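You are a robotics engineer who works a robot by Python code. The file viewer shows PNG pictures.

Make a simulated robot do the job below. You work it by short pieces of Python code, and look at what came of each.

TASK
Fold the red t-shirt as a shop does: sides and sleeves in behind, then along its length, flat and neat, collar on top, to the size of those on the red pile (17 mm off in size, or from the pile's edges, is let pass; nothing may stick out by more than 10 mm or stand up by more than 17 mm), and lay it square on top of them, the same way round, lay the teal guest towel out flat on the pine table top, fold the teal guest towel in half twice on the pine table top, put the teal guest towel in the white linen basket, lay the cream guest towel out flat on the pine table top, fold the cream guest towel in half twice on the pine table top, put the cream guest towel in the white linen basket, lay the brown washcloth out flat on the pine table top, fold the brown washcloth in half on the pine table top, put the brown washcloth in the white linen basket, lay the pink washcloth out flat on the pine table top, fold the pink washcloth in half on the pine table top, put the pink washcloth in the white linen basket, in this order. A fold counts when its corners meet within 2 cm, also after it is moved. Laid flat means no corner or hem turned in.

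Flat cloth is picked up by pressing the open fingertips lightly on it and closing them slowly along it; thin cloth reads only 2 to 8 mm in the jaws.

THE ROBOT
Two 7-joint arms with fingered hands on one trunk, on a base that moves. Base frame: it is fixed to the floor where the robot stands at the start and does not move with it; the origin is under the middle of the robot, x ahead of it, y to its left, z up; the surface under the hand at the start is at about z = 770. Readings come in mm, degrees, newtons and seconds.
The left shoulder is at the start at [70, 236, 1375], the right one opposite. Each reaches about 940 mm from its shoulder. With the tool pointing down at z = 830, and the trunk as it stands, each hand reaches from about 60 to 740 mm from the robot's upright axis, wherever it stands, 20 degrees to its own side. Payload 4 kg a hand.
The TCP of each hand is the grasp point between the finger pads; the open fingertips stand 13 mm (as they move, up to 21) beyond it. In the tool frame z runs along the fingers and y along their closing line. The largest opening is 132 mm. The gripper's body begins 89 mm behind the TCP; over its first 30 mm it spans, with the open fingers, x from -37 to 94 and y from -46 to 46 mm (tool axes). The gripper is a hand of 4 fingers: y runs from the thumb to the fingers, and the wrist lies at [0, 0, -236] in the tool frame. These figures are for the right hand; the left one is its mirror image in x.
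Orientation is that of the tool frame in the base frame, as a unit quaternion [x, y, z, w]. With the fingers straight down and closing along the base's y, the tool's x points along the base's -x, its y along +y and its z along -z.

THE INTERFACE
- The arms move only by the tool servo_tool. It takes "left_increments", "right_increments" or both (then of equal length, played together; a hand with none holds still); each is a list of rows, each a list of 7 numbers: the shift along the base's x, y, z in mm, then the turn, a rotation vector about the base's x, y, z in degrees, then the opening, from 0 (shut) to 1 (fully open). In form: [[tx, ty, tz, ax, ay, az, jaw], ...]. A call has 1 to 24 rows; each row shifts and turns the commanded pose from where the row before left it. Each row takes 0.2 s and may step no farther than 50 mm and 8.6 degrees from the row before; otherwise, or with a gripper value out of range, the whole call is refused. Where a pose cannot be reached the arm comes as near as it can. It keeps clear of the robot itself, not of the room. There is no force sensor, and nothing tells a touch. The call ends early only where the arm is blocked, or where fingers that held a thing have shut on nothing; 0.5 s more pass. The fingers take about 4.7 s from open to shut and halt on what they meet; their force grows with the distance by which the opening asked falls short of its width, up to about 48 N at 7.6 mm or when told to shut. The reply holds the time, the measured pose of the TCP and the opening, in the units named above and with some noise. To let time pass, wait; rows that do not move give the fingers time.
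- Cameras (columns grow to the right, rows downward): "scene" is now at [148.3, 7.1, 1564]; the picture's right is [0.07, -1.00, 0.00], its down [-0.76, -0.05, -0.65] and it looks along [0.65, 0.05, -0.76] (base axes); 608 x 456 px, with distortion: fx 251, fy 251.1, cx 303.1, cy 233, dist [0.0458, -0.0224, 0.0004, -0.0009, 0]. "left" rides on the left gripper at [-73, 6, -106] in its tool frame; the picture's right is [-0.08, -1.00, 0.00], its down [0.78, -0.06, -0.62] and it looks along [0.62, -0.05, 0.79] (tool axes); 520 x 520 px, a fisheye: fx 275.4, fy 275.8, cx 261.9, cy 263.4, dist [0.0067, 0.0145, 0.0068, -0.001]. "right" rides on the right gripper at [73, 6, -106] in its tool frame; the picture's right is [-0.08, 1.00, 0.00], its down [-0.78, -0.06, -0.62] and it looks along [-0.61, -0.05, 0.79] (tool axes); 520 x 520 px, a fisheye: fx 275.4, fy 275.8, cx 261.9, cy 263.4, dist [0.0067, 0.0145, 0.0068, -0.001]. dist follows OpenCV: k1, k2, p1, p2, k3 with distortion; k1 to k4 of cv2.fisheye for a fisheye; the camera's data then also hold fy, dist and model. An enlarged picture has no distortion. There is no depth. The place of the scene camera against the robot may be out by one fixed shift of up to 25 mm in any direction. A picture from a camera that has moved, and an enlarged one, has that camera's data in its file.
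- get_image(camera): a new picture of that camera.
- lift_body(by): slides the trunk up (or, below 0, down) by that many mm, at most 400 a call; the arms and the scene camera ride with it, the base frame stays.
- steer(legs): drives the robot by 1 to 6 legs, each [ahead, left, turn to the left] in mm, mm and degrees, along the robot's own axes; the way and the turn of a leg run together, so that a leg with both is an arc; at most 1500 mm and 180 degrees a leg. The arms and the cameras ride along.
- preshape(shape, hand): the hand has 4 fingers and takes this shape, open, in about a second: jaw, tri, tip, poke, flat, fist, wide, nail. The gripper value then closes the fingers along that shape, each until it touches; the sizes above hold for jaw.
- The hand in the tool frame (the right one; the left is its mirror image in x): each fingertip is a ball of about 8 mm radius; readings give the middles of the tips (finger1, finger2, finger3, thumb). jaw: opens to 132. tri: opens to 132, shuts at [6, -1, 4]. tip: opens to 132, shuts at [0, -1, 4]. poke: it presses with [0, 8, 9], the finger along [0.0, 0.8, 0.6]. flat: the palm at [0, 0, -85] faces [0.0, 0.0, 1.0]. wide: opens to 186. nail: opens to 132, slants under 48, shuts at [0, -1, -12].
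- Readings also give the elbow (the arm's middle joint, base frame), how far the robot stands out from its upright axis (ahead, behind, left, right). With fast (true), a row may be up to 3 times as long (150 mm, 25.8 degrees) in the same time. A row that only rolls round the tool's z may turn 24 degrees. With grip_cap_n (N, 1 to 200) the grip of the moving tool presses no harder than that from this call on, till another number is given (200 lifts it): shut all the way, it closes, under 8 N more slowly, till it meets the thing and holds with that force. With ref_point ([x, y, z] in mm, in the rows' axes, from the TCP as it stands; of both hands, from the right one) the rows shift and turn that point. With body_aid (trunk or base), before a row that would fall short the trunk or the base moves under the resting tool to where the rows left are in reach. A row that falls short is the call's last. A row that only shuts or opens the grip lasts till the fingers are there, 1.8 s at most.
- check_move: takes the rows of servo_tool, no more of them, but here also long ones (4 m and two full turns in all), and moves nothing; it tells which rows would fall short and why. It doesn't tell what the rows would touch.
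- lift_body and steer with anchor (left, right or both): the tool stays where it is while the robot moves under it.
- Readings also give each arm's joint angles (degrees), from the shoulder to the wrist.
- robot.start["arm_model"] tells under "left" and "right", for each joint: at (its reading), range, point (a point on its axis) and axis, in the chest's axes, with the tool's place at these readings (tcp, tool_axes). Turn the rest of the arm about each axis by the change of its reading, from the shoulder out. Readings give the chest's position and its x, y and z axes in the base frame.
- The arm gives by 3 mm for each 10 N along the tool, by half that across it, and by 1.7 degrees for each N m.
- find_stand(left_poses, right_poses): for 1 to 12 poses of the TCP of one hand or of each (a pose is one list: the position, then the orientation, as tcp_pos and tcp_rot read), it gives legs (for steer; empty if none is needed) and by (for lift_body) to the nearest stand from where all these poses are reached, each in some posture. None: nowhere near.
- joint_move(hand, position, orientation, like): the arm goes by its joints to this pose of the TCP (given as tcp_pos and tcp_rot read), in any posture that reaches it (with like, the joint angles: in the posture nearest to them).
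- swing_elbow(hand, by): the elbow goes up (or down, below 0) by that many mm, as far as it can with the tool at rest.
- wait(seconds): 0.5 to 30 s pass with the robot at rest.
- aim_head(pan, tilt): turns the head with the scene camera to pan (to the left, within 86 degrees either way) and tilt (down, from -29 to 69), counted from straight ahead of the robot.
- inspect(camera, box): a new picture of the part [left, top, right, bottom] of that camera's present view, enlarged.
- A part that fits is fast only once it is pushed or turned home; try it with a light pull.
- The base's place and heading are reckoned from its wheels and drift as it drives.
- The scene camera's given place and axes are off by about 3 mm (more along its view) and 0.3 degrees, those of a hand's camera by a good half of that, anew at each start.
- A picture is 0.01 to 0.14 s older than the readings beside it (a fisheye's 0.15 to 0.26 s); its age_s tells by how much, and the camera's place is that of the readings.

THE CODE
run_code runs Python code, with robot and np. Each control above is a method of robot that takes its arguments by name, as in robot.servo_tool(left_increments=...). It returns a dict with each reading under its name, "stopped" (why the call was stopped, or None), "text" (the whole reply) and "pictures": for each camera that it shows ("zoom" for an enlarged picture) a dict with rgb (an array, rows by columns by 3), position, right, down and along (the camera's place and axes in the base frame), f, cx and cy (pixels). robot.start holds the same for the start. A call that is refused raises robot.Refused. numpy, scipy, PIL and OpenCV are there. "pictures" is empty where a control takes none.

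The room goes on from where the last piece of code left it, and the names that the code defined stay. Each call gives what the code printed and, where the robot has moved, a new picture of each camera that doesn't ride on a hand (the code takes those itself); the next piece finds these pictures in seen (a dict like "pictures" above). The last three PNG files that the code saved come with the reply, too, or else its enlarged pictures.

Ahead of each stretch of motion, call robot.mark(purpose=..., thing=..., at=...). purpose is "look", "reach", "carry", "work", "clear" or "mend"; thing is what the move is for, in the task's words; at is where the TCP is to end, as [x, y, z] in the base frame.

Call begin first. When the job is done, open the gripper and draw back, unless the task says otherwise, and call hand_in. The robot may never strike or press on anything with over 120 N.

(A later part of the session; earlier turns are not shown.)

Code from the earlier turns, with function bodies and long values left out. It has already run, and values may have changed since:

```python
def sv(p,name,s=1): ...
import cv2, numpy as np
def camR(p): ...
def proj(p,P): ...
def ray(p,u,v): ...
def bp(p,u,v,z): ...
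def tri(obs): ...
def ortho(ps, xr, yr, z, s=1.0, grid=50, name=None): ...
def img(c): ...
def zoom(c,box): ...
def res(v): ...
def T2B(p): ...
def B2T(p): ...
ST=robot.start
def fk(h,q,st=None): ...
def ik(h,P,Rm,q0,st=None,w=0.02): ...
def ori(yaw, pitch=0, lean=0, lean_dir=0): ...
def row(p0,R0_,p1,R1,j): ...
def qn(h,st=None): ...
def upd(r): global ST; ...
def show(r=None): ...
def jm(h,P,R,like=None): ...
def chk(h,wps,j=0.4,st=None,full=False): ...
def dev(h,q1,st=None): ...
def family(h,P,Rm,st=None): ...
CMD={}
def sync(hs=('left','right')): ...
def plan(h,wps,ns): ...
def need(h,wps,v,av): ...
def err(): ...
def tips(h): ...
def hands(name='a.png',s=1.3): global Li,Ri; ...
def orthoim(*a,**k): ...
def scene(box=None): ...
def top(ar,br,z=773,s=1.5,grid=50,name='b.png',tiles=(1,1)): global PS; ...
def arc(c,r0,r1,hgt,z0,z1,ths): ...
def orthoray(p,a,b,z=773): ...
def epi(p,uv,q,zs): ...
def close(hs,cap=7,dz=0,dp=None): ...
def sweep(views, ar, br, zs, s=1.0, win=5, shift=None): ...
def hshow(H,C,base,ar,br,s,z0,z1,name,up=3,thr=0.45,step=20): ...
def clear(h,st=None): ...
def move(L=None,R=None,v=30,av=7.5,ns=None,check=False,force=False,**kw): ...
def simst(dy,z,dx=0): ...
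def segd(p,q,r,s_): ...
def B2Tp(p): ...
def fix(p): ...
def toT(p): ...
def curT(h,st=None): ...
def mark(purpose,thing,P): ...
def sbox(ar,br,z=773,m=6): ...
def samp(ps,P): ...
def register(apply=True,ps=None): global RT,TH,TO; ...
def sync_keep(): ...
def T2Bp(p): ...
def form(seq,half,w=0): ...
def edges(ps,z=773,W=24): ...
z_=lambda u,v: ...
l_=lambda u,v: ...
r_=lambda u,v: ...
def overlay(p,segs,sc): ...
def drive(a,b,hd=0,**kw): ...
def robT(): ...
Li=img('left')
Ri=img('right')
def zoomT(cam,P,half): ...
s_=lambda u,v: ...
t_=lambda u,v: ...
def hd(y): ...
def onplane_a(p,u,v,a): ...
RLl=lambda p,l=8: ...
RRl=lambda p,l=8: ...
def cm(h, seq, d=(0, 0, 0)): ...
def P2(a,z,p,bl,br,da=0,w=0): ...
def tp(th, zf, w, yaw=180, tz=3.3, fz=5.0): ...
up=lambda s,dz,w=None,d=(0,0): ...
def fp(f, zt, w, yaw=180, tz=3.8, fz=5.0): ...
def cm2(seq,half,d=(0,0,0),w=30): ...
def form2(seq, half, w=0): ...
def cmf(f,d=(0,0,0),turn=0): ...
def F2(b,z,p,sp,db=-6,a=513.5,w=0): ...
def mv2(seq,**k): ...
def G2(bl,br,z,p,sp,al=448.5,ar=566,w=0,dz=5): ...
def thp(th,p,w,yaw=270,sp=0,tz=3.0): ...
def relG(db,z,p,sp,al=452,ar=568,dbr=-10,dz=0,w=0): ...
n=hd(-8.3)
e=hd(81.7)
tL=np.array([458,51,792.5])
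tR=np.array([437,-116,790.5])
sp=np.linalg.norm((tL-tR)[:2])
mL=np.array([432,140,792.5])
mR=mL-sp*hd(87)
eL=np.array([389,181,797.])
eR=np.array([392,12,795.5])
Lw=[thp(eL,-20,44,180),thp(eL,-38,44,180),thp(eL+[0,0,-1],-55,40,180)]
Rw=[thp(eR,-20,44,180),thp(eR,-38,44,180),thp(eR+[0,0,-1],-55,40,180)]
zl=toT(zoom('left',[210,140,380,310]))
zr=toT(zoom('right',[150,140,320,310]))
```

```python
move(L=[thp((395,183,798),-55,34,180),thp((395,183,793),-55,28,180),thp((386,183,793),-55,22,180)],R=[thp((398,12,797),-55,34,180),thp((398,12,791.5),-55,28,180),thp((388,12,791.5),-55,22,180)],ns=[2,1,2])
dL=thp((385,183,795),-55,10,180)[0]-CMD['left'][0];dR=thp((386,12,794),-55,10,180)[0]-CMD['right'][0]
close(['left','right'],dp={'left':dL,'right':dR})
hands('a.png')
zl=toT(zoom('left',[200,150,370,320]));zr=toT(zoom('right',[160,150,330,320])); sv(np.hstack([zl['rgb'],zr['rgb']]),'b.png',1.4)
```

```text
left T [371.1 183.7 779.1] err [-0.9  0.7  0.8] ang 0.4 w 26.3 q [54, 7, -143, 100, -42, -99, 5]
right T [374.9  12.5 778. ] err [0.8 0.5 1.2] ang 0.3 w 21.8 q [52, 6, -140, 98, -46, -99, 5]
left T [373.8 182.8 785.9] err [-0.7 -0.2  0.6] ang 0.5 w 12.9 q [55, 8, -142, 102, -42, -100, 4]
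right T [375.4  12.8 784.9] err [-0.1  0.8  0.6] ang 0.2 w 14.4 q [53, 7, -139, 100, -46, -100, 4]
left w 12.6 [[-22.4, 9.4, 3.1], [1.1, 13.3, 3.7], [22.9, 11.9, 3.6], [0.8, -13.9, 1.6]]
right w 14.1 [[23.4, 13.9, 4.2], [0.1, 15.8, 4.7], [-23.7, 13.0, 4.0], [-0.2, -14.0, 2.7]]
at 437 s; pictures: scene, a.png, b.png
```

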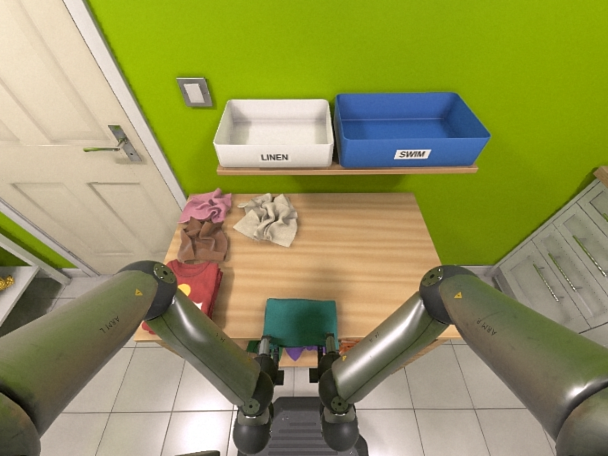

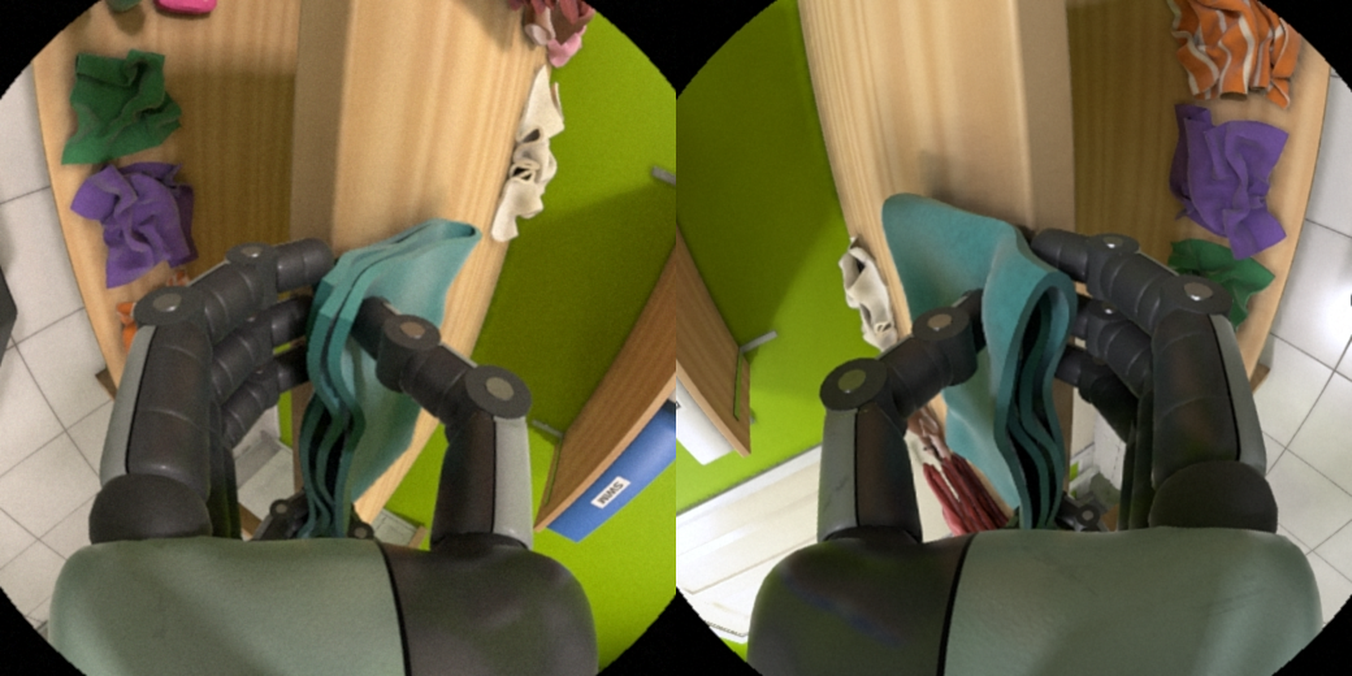

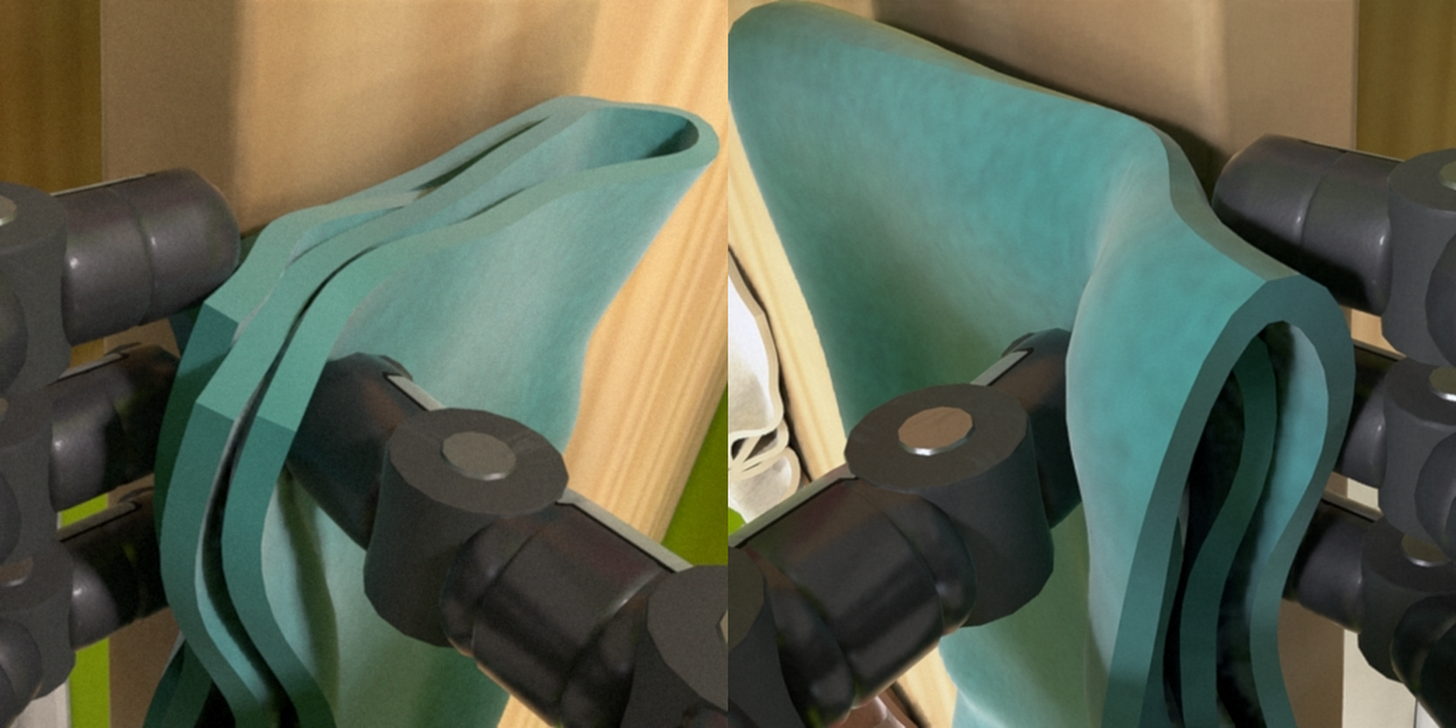

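```python
mark('carry','teal guest towel',(480,98,950))
f=form([((382,98,810),180,-52),((430,98,870),180,-42),((480,98,930),180,-32),((500,98,960),180,-30)],85.5)
move(**f,v=[10,20,22,20])
hands('a.png')
Z=scene(sbox((440,560),(-40,240),880));sv(Z,'b.png',1.7)
zl=toT(zoom('left',[170,110,370,310]));zr=toT(zoom('right',[150,110,350,310])); sv(np.hstack([zl['rgb'],zr['rgb']]),'c.png',1.4)
```

```text
left T [499.5 183.5 960.5] err [-0.5  0.   0.5] ang 0.1 w 8.9 q [0, 3, -15, 122, -64, -96, -101]
right T [500.4  12.9 961.6] err [0.4 0.4 1.6] ang 0.3 w 12.6 q [2, 3, -19, 121, -64, -97, -97]
at 443 s; pictures: scene, a.png, b.png, c.png
```

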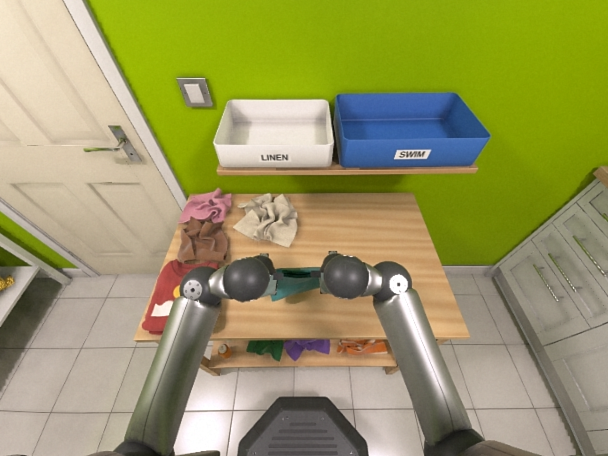

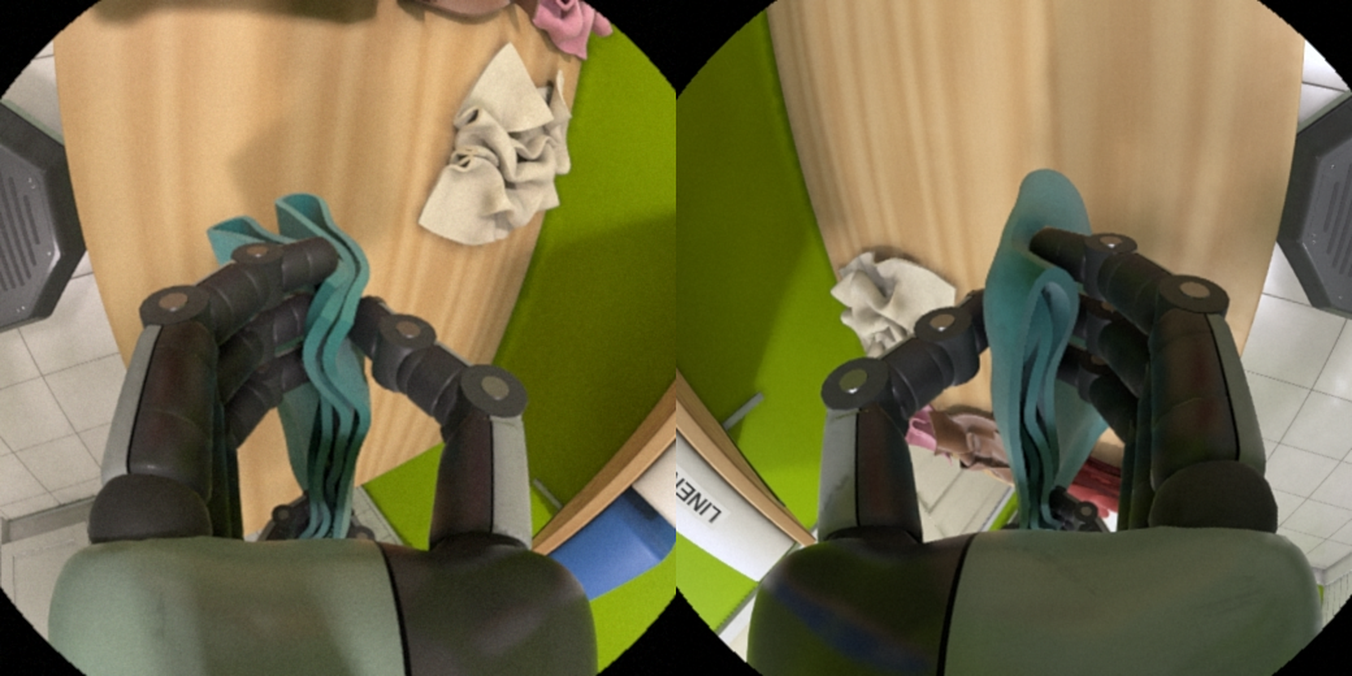

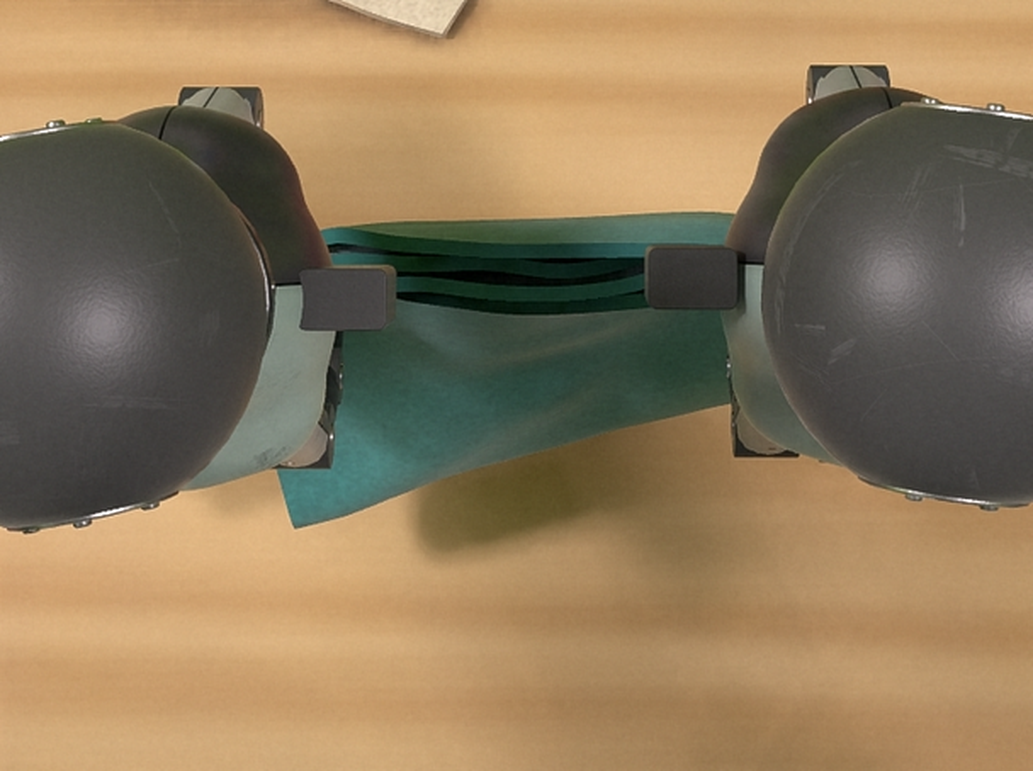

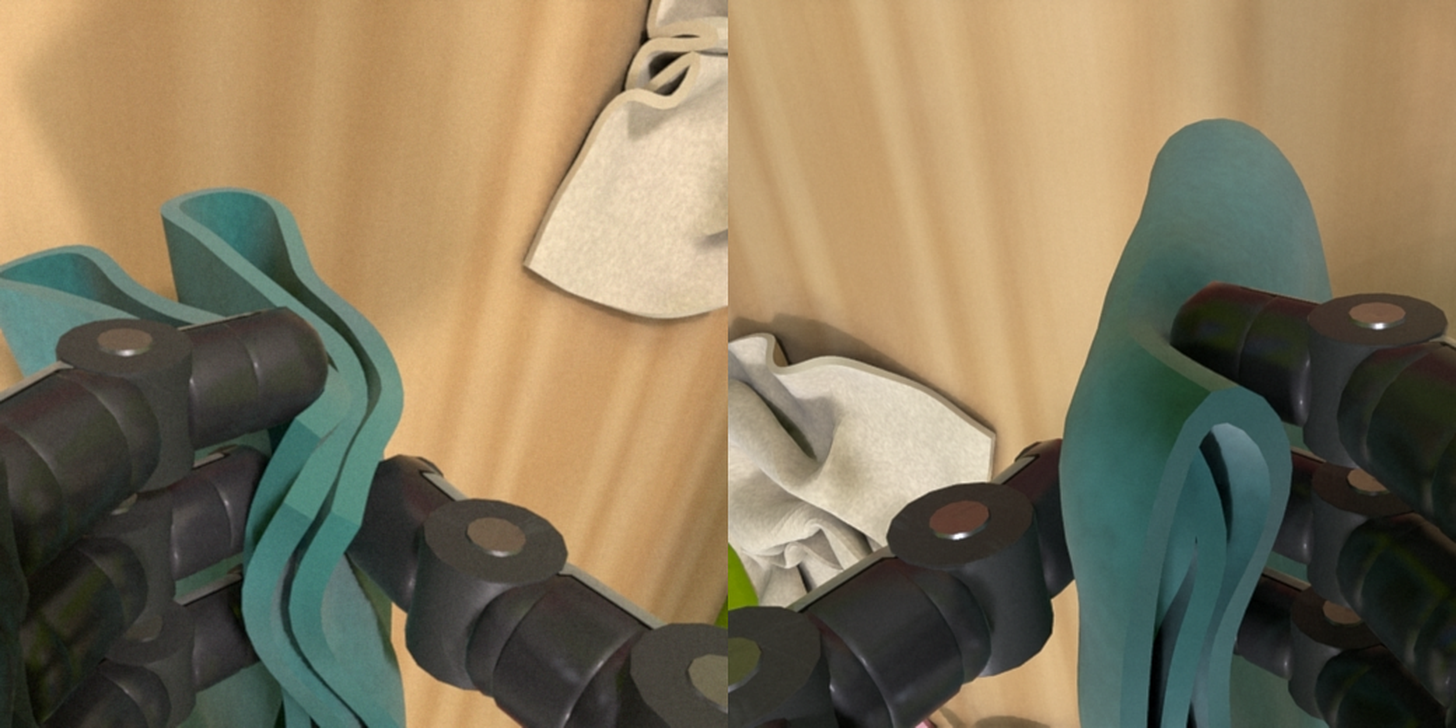

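```python
print(ST['left_fingertips'],ST['right_fingertips'])
zl=toT(zoom('left',[205,185,295,275]));zr=toT(zoom('right',[235,345,335,425]));zl2=toT(zoom('left',[205,265,305,415]))
g=lambda p:np.uint8(np.clip((p['rgb']/255.)**0.6*255,0,255))
sv(np.hstack([g(zl),g(zr)]),'a.png',1.4);sv(g(zl2),'b.png',1.5)
```

```text
[[-22.4, 9.2, 3.9], [-0.2, 14.4, 6.1], [23.1, 11.5, 4.0], [0.1, -11.1, 1.4]] [[23.5, 13.3, 5.0], [0.1, 15.8, 4.7], [-22.4, 12.8, 5.4], [0.4, -13.0, 1.7]]
at 443 s; pictures: a.png, b.png
```

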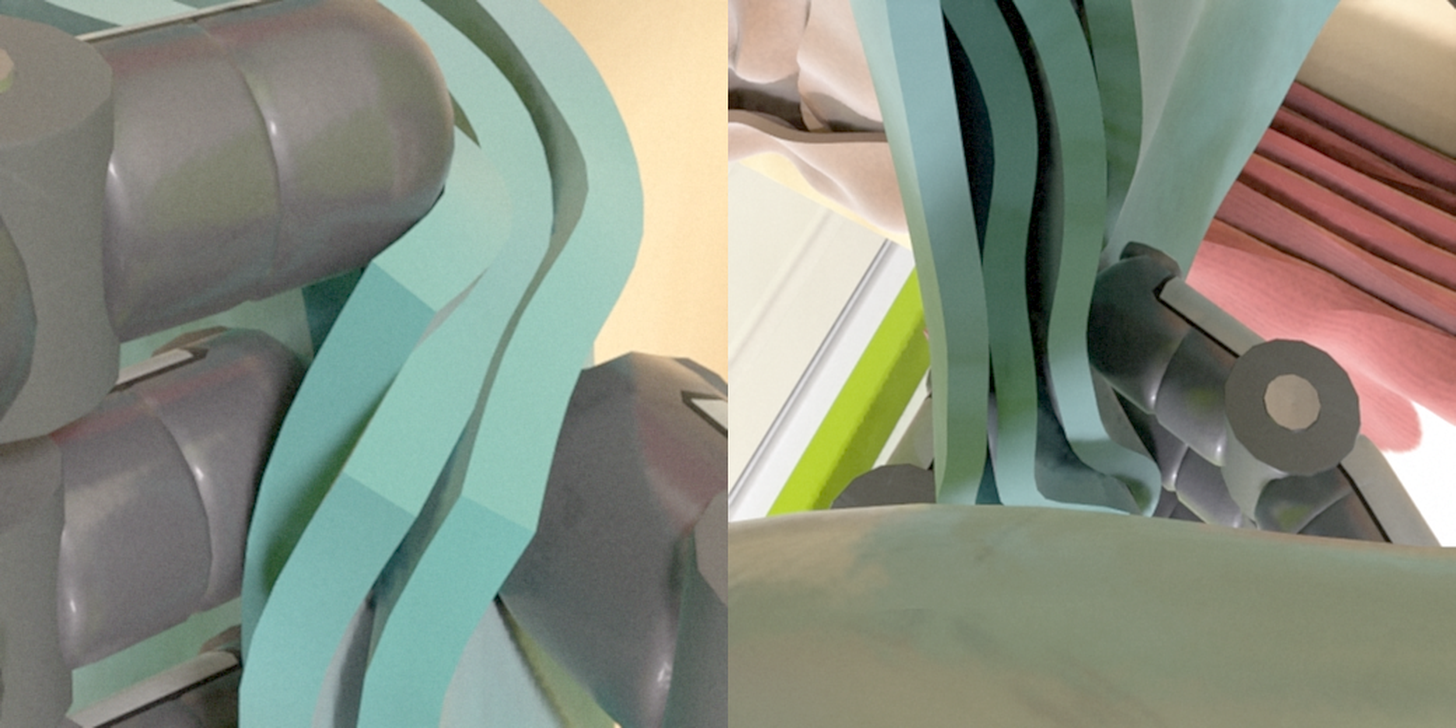

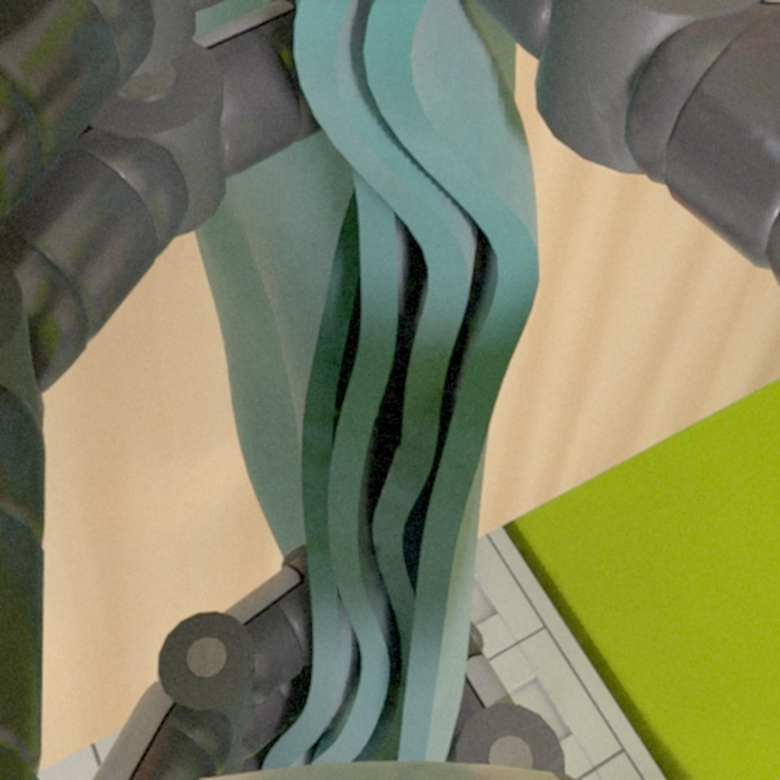

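```python
for nm,(u,v),x in(('L2a',(372,262),-27),('L2b',(350,475),-22),('L1b',(463,497),-17)):
    p,R=curT('left');o=R.T@(np.array(zl['position'])-p);d=R.T@ray(zl,u/1.4,v/1.4);print(nm,o+d*(x-o[0])/d[0])
for pe in (10,0,-10):
    f=form([((520,98,935),180,-15),((510,98,905),180,pe),((470,98,870),180,pe),((430,98,830),180,pe),((402,98,803),180,pe)],85.5)
    print(pe,cmf(f))
```

```text
L2a [-27.    6.2 -19.6]
L2b [-22.    6.5 -29.4]
L1b [-17.    1.3 -23.2]
10 left  row 2, 3 (row 2: joint 6 at its end (1 is at the shoulder); short by 5.0 mm and | right row 2, 3 (row 2: joint 6 at its end (1 is at the shoulder); short by 5.0 mm and
0 ok
-10 ok
at 443 s; pictures: scene
```

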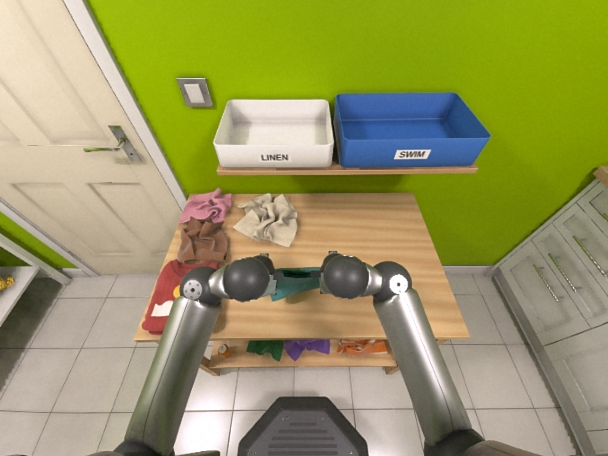

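```python
L3=toT(Li)
print(tri([(Z,293/1.7,528/1.7),(L3,207/1.3,232/1.3)]))
for z in (815,825,835): print(z,bp(L3,277/1.3,200/1.3,z),bp(toT(Ri),(1050-676)/1.3,170/1.3,z))
```

```text
(array([476.7, 175.7, 824.7]), array([1.9, 1.9]))
815 [531.5 186.9 815. ] [555.  -11.1 815. ]
825 [527.7 189.9 825. ] [550.1 -13.2 825. ]
835 [523.9 192.9 835. ] [545.3 -15.3 835. ]
at 443 s; pictures: none, as the robot has not moved
```

```python
mark('mend','teal guest towel',(402,98,803))
f=form([((575,98,935),180,-18),((580,98,912),180,-10),((520,98,897),180,-4),((470,98,862),180,0),((430,98,825),180,3),((402,98,803),180,6)],85.5)
print(cmf(f))
move(**f,v=[24,12,16,18,16,10])
hands('a.png')
zl=toT(zoom('left',[190,130,430,330]));sv(zl,'b.png',1.5)
top((340,600),(-60,260),z=788,s=2.6,grid=20);
```

```text
ok
left T [401.5 183.9 804.3] err [-0.5  0.4  1.3] ang 0.2 w 8.1 q [-7, -7, -10, 101, -30, -103, -140]
right T [401.   12.8 805.6] err [-1.   0.3  2.6] ang 0.3 w 12.6 q [-6, -6, -14, 100, -27, -103, -140]
at 449 s; pictures: scene, a.png, b.png
```

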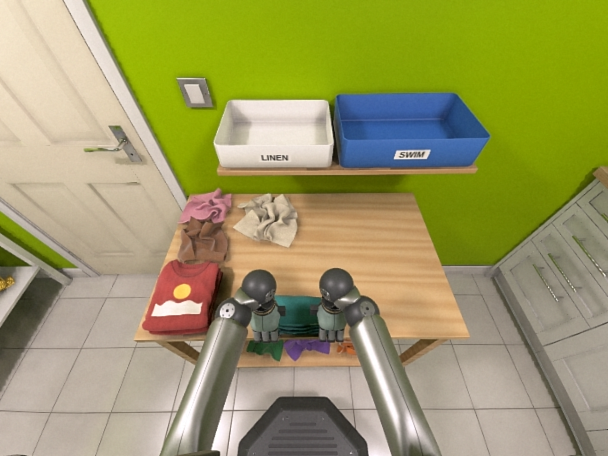

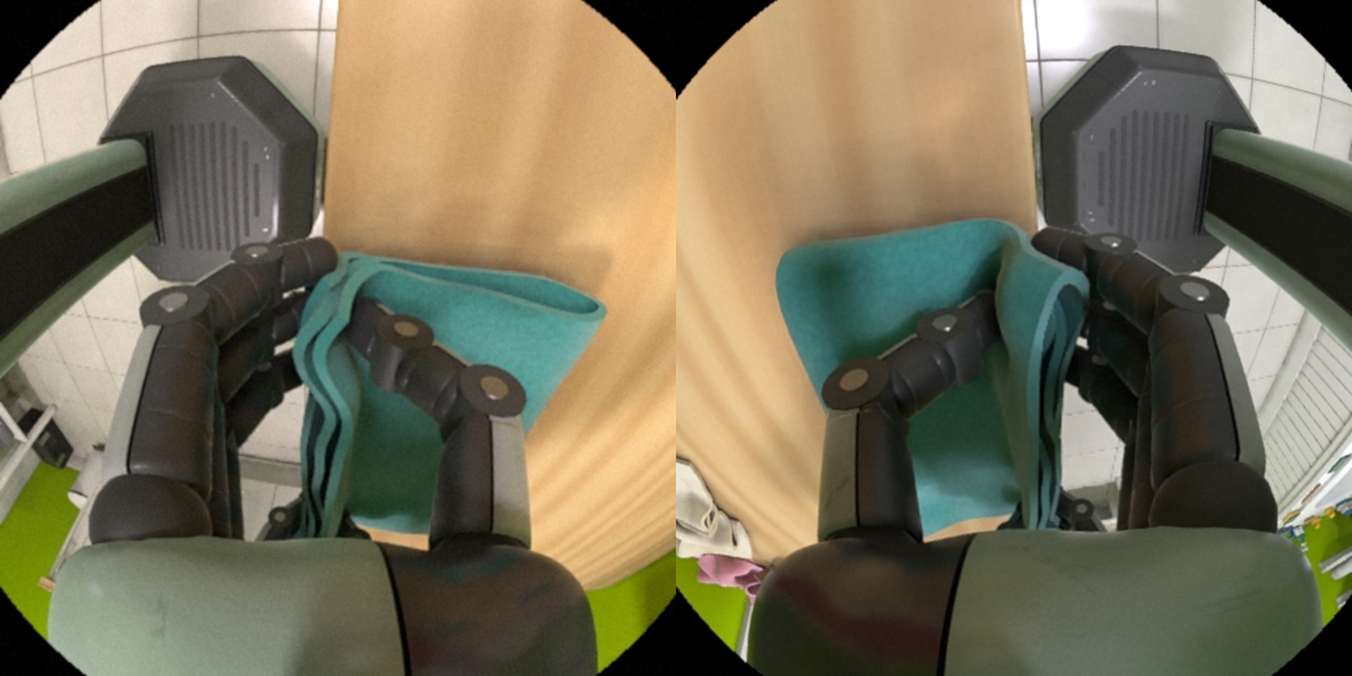

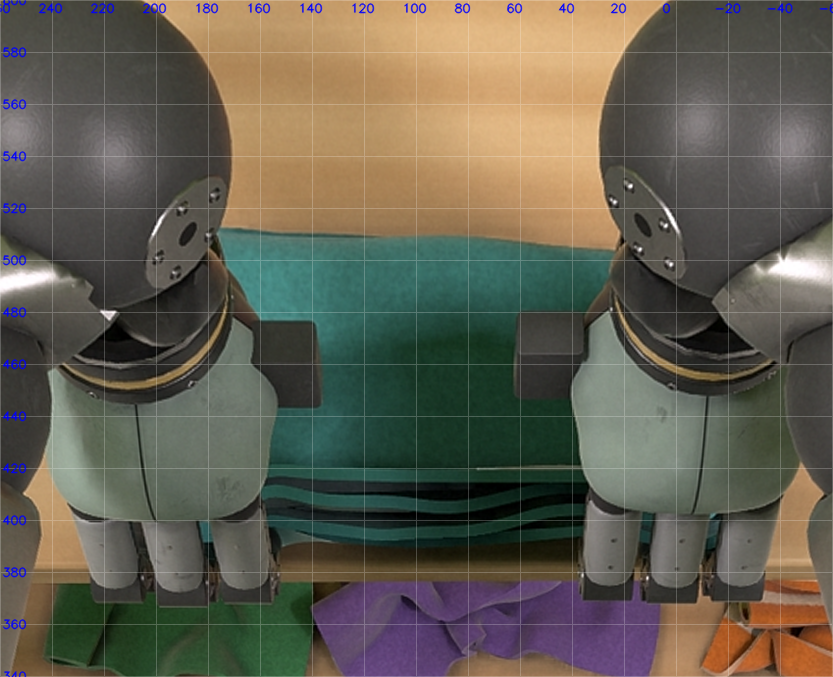

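```python
tl,tr=tips('left')[3],tips('right')[3];print(tl,tr)
def both(a,z,p,w,bl=183,br=12): return thp((a,bl,z),p,w,180),thp((a,br,z),p,w,180)
seq=[both(414,803,4,24),both(412,805,-4,42),both(396,805,-25,48),both(388,803,-58,46)]
print(cmf(dict(L=[s[0] for s in seq],R=[s[1] for s in seq])))
mv2(seq,av=7)
hands('a.png')
zl=toT(zoom('left',[230,140,400,310]));zr=toT(zoom('right',[130,140,300,310])); sv(np.hstack([zl['rgb'],zr['rgb']]),'b.png',1.4)
top((330,600),(-60,260),z=788,s=2.6,grid=20,name='c.png');
```

```text
[411.2 183.8 801.3] [411.4  12.7 803.2]
ok
left T [367.6 184.  778.6] err [-0.9  1.   1.1] ang 0.3 w 45.9 q [-3, 25, -87, 93, 75, -27, -154]
right T [368.3  12.7 779.1] err [-0.2  0.7  1.6] ang 0.1 w 46.2 q [54, 3, -147, 98, -28, -101, -6]
at 455 s; pictures: scene, a.png, b.png, c.png
```

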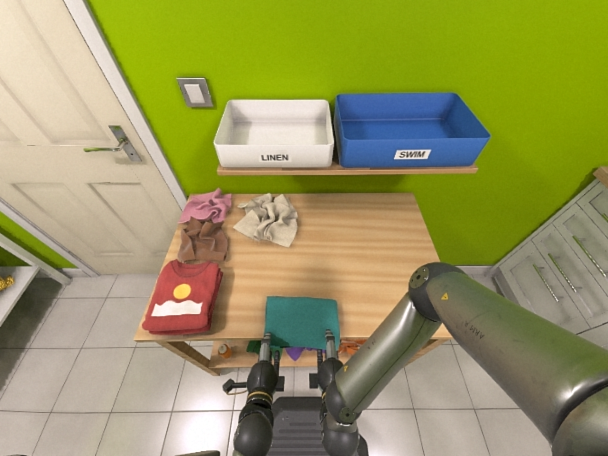

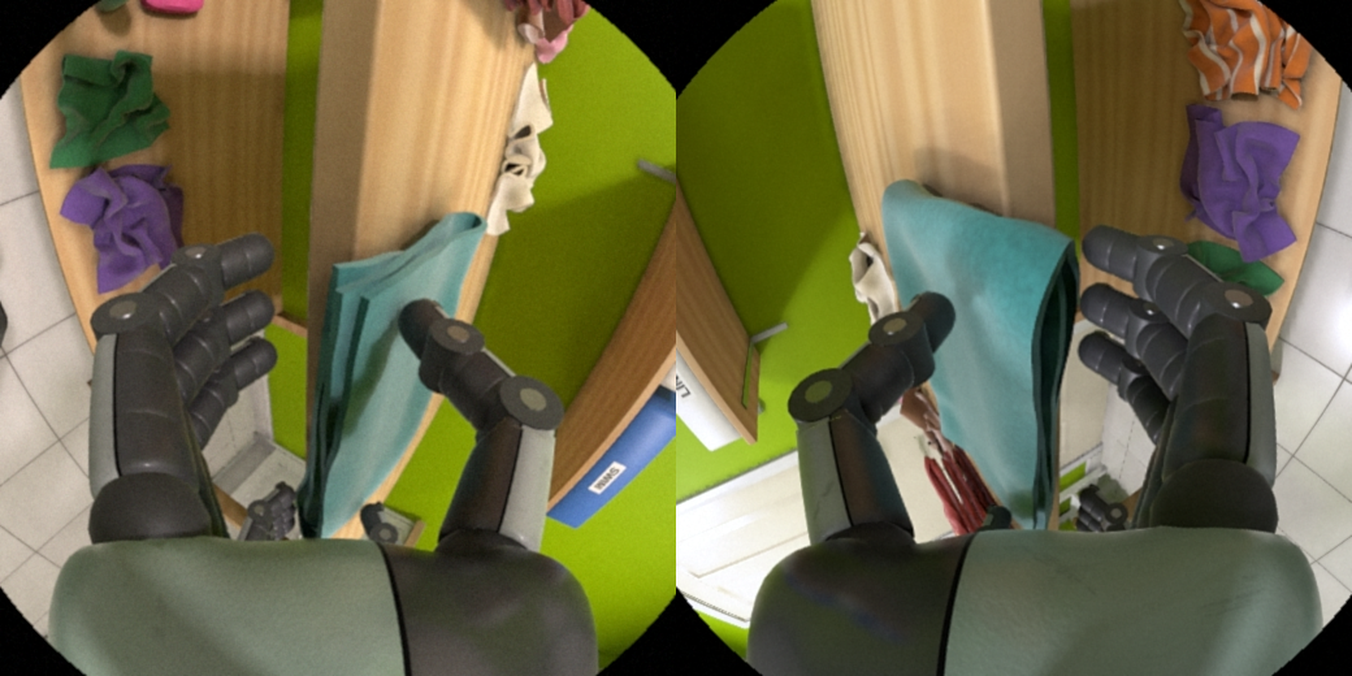

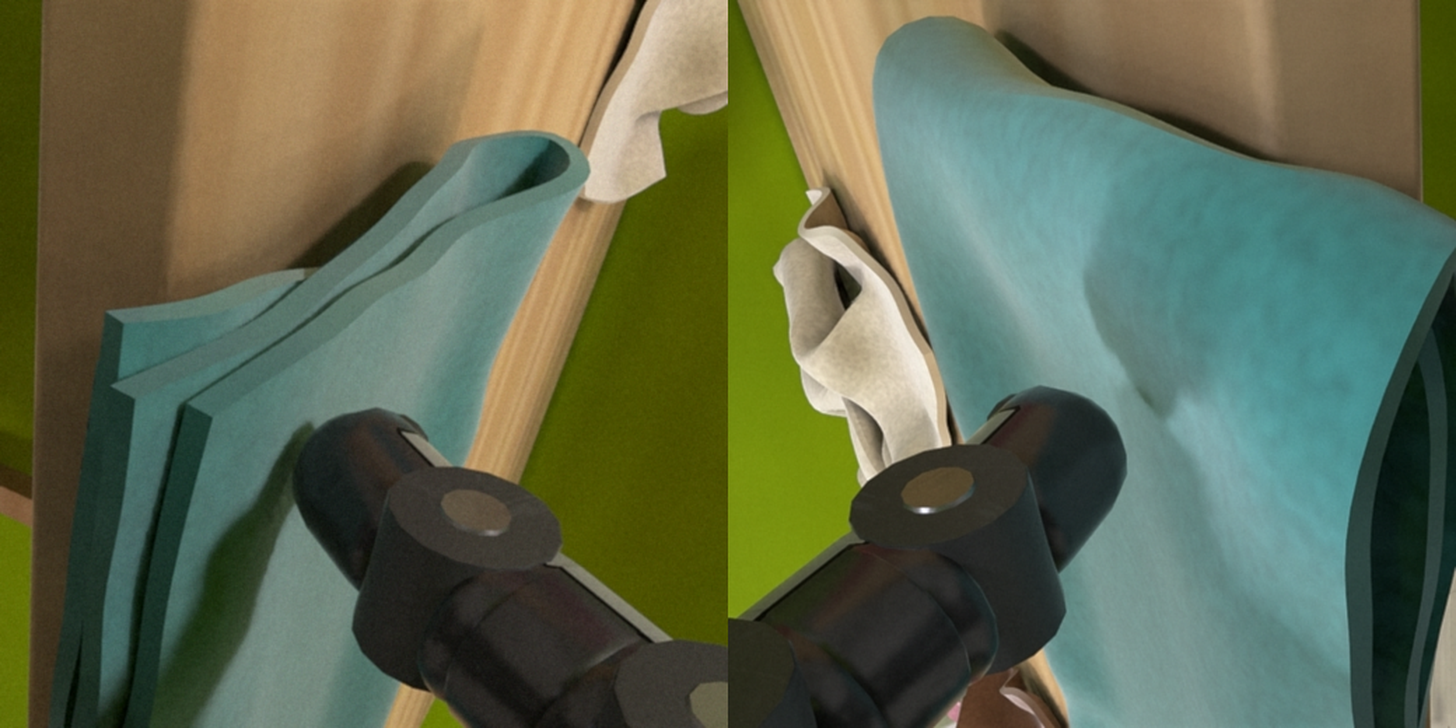

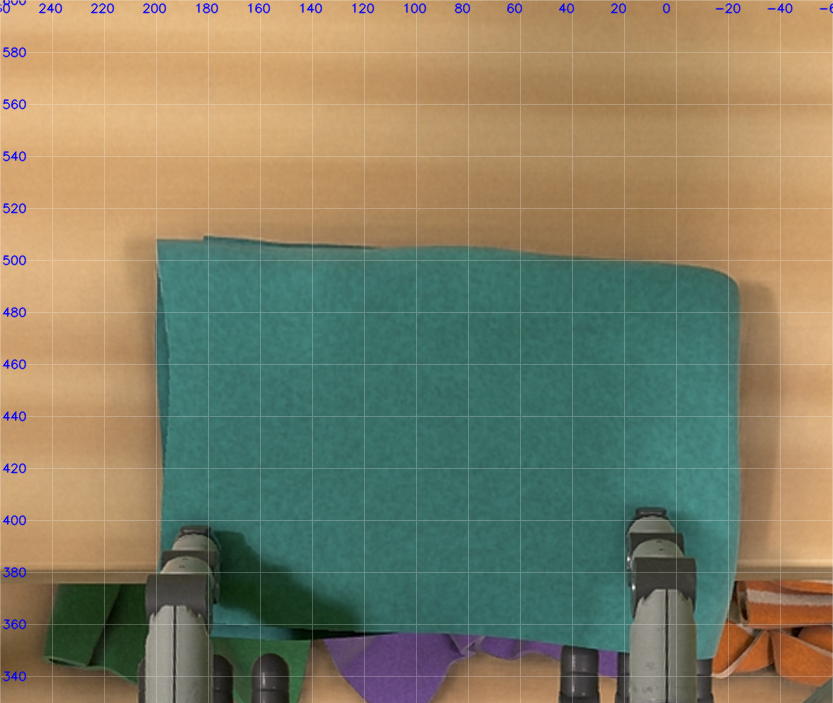

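```python
mark('look','teal guest towel',(340,225,705))
Lw=[((350,222,778),ori(180,-58),40),((338,226,705),ori(180,-58),36)]
print(cmf(dict(L=Lw)))
move(L=Lw,v=20)
hands('a.png')
zl=zoomT('left',(375,195,778),50);sv(np.uint8(np.clip((zl['rgb']/255.)**0.7*255,0,255)),'b.png',1.7)
```

```text
ok
left T [336.8 227.  706.9] err [-1.2  1.   1.9] ang 0.3 w 35.5 q [-8, 25, -82, 78, 68, -18, -141]
right T [368.6  12.7 779.5] err [0.1 0.7 2. ] ang 0.2 w 46.2 q [54, 3, -147, 98, -28, -101, -6]
at 457 s; pictures: scene, a.png, b.png
```

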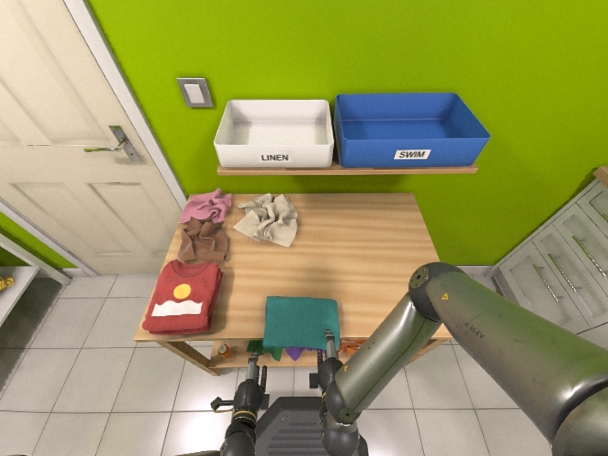

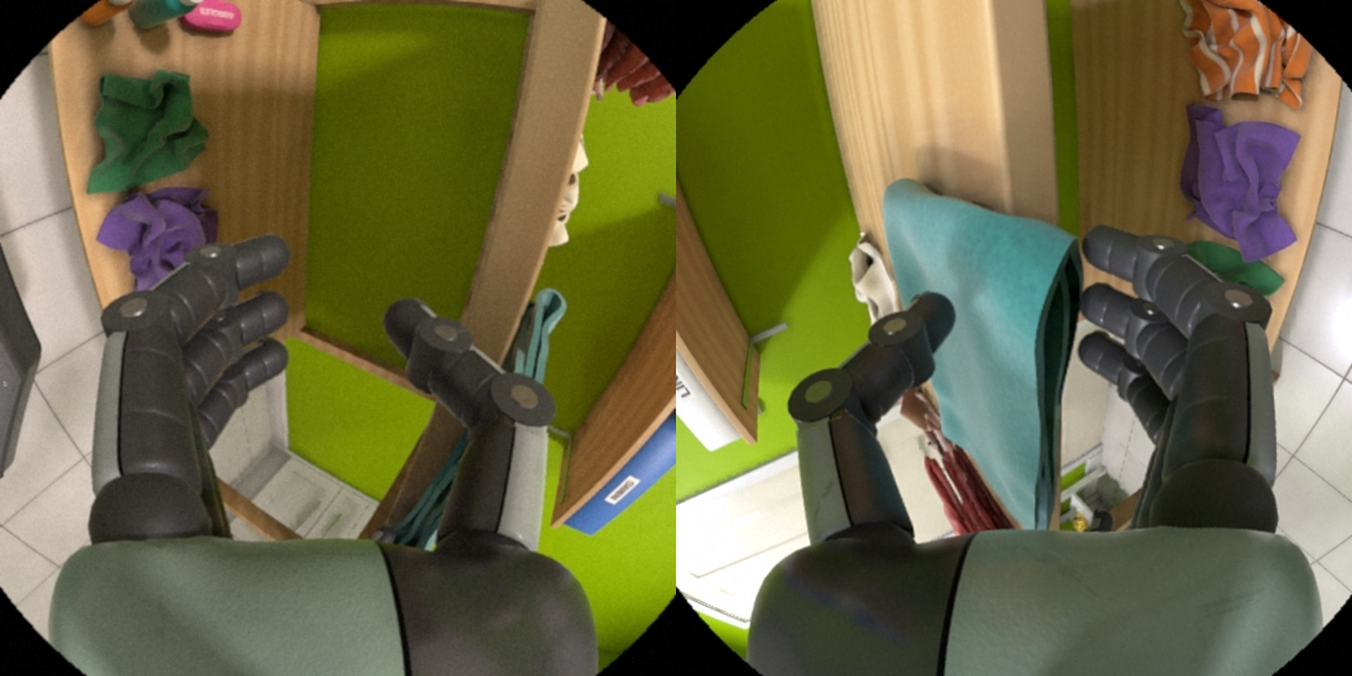

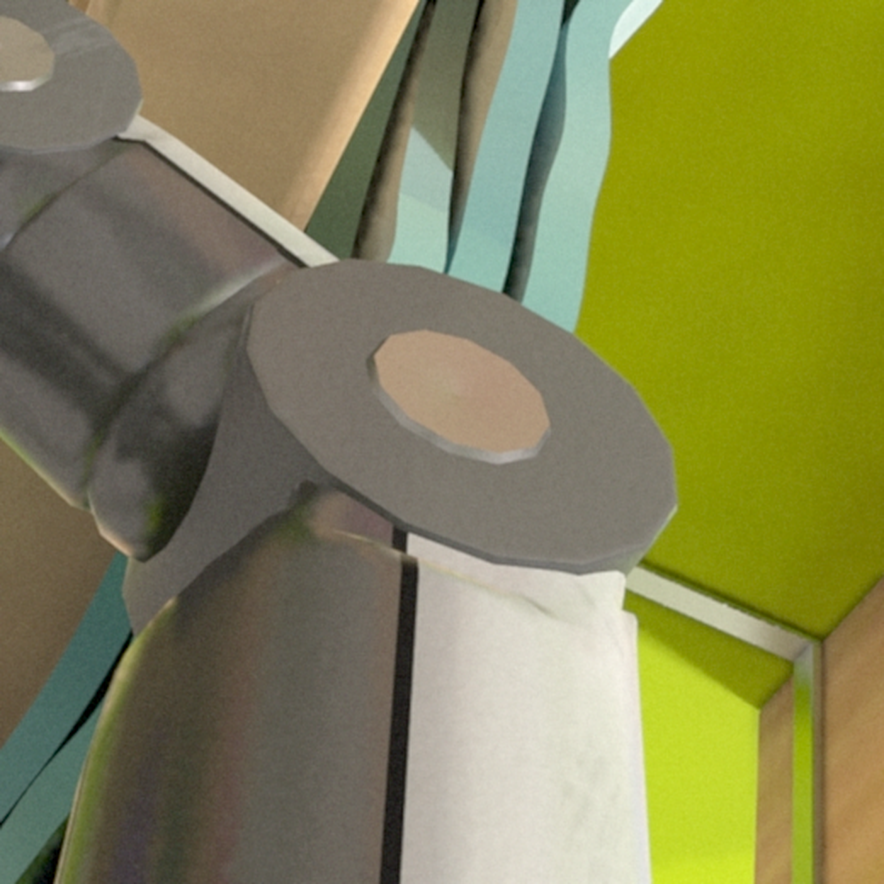

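```python
move(L=[((338,178,712),ori(180,-58),36)],v=20)
hands('a.png')
zl=zoomT('left',(375,195,778),50);sv(np.uint8(np.clip((zl['rgb']/255.)**0.7*255,0,255)),'b.png',1.7)
```

```text
left T [336.8 178.8 713.7] err [-1.2  0.8  1.7] ang 0.4 w 35.5 q [-8, 19, -82, 76, 69, -18, -145]
right T [368.5  12.5 779.5] err [0.  0.5 2. ] ang 0.2 w 46.2 q [54, 3, -147, 98, -28, -101, -6]
at 458 s; pictures: scene, a.png, b.png
```

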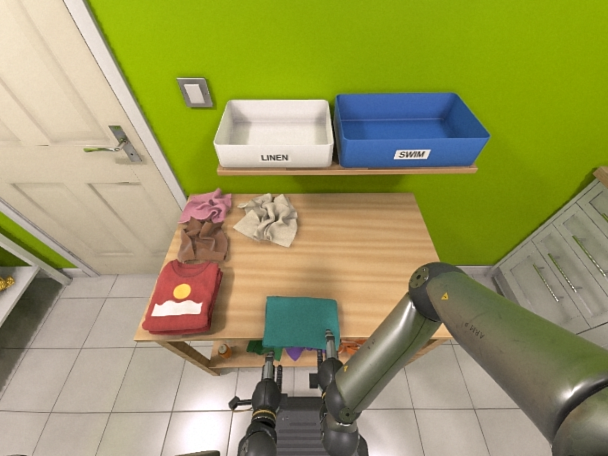

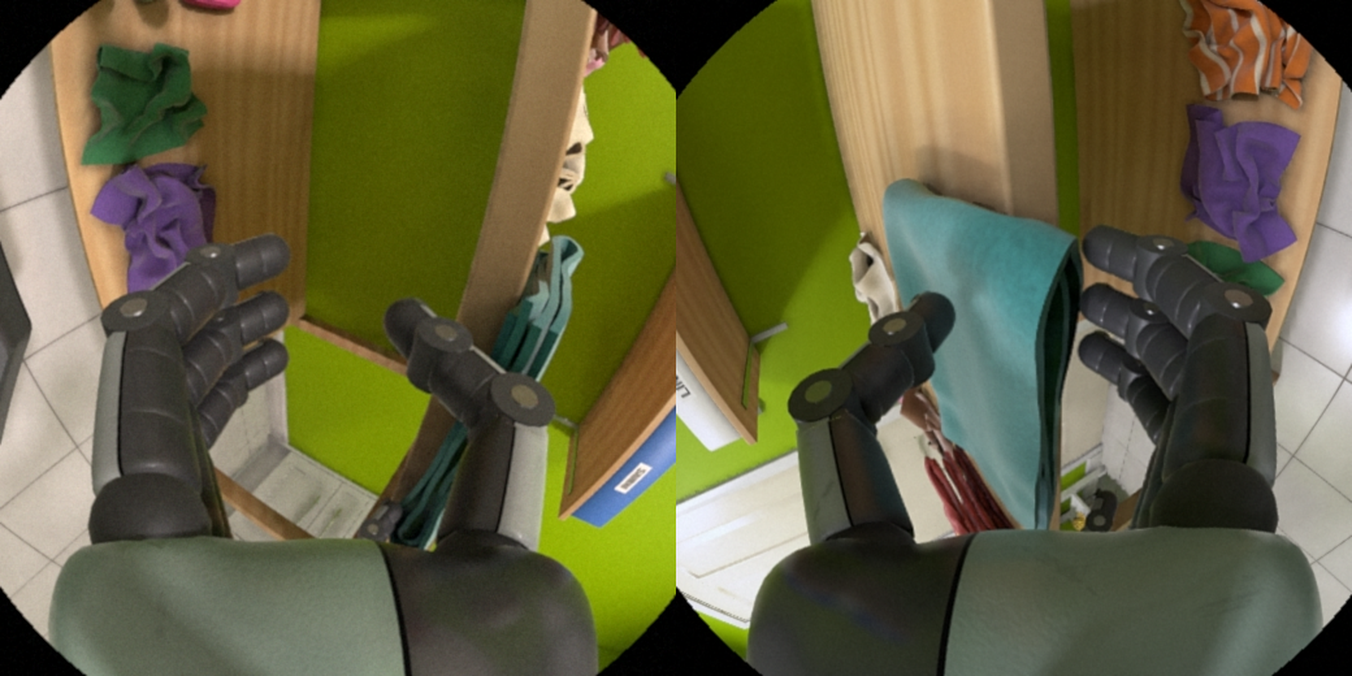

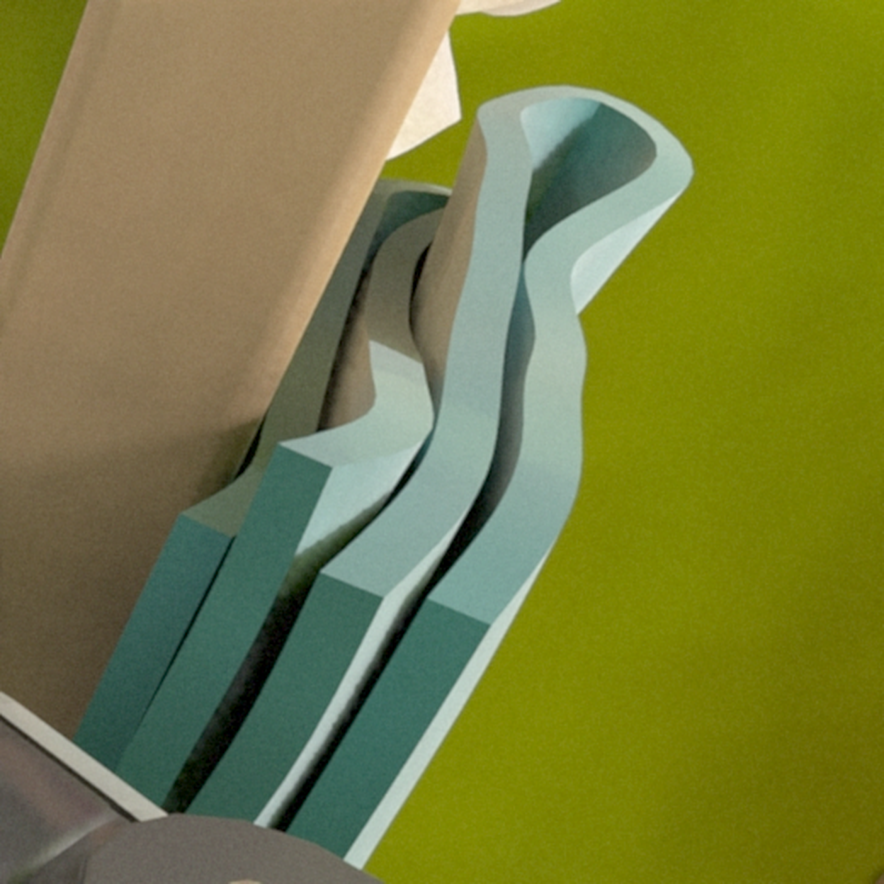

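```python
zA=zl
move(L=[((318,200,738),ori(180,-58),44)],v=20)
zB=zoomT('left',(368,197,778),36);sv(np.uint8(np.clip((zB['rgb']/255.)**0.7*255,0,255)),'b.png',1.7)
```

```text
left T [317.  201.2 739.4] err [-1.   1.2  1.4] ang 0.4 w 43.3 q [-10, 25, -84, 85, 72, -19, -149]
right T [368.5  13.  779.5] err [-0.  1.  2.] ang 0.1 w 46.2 q [54, 3, -147, 98, -28, -101, -6]
at 459 s; pictures: scene, b.png
```

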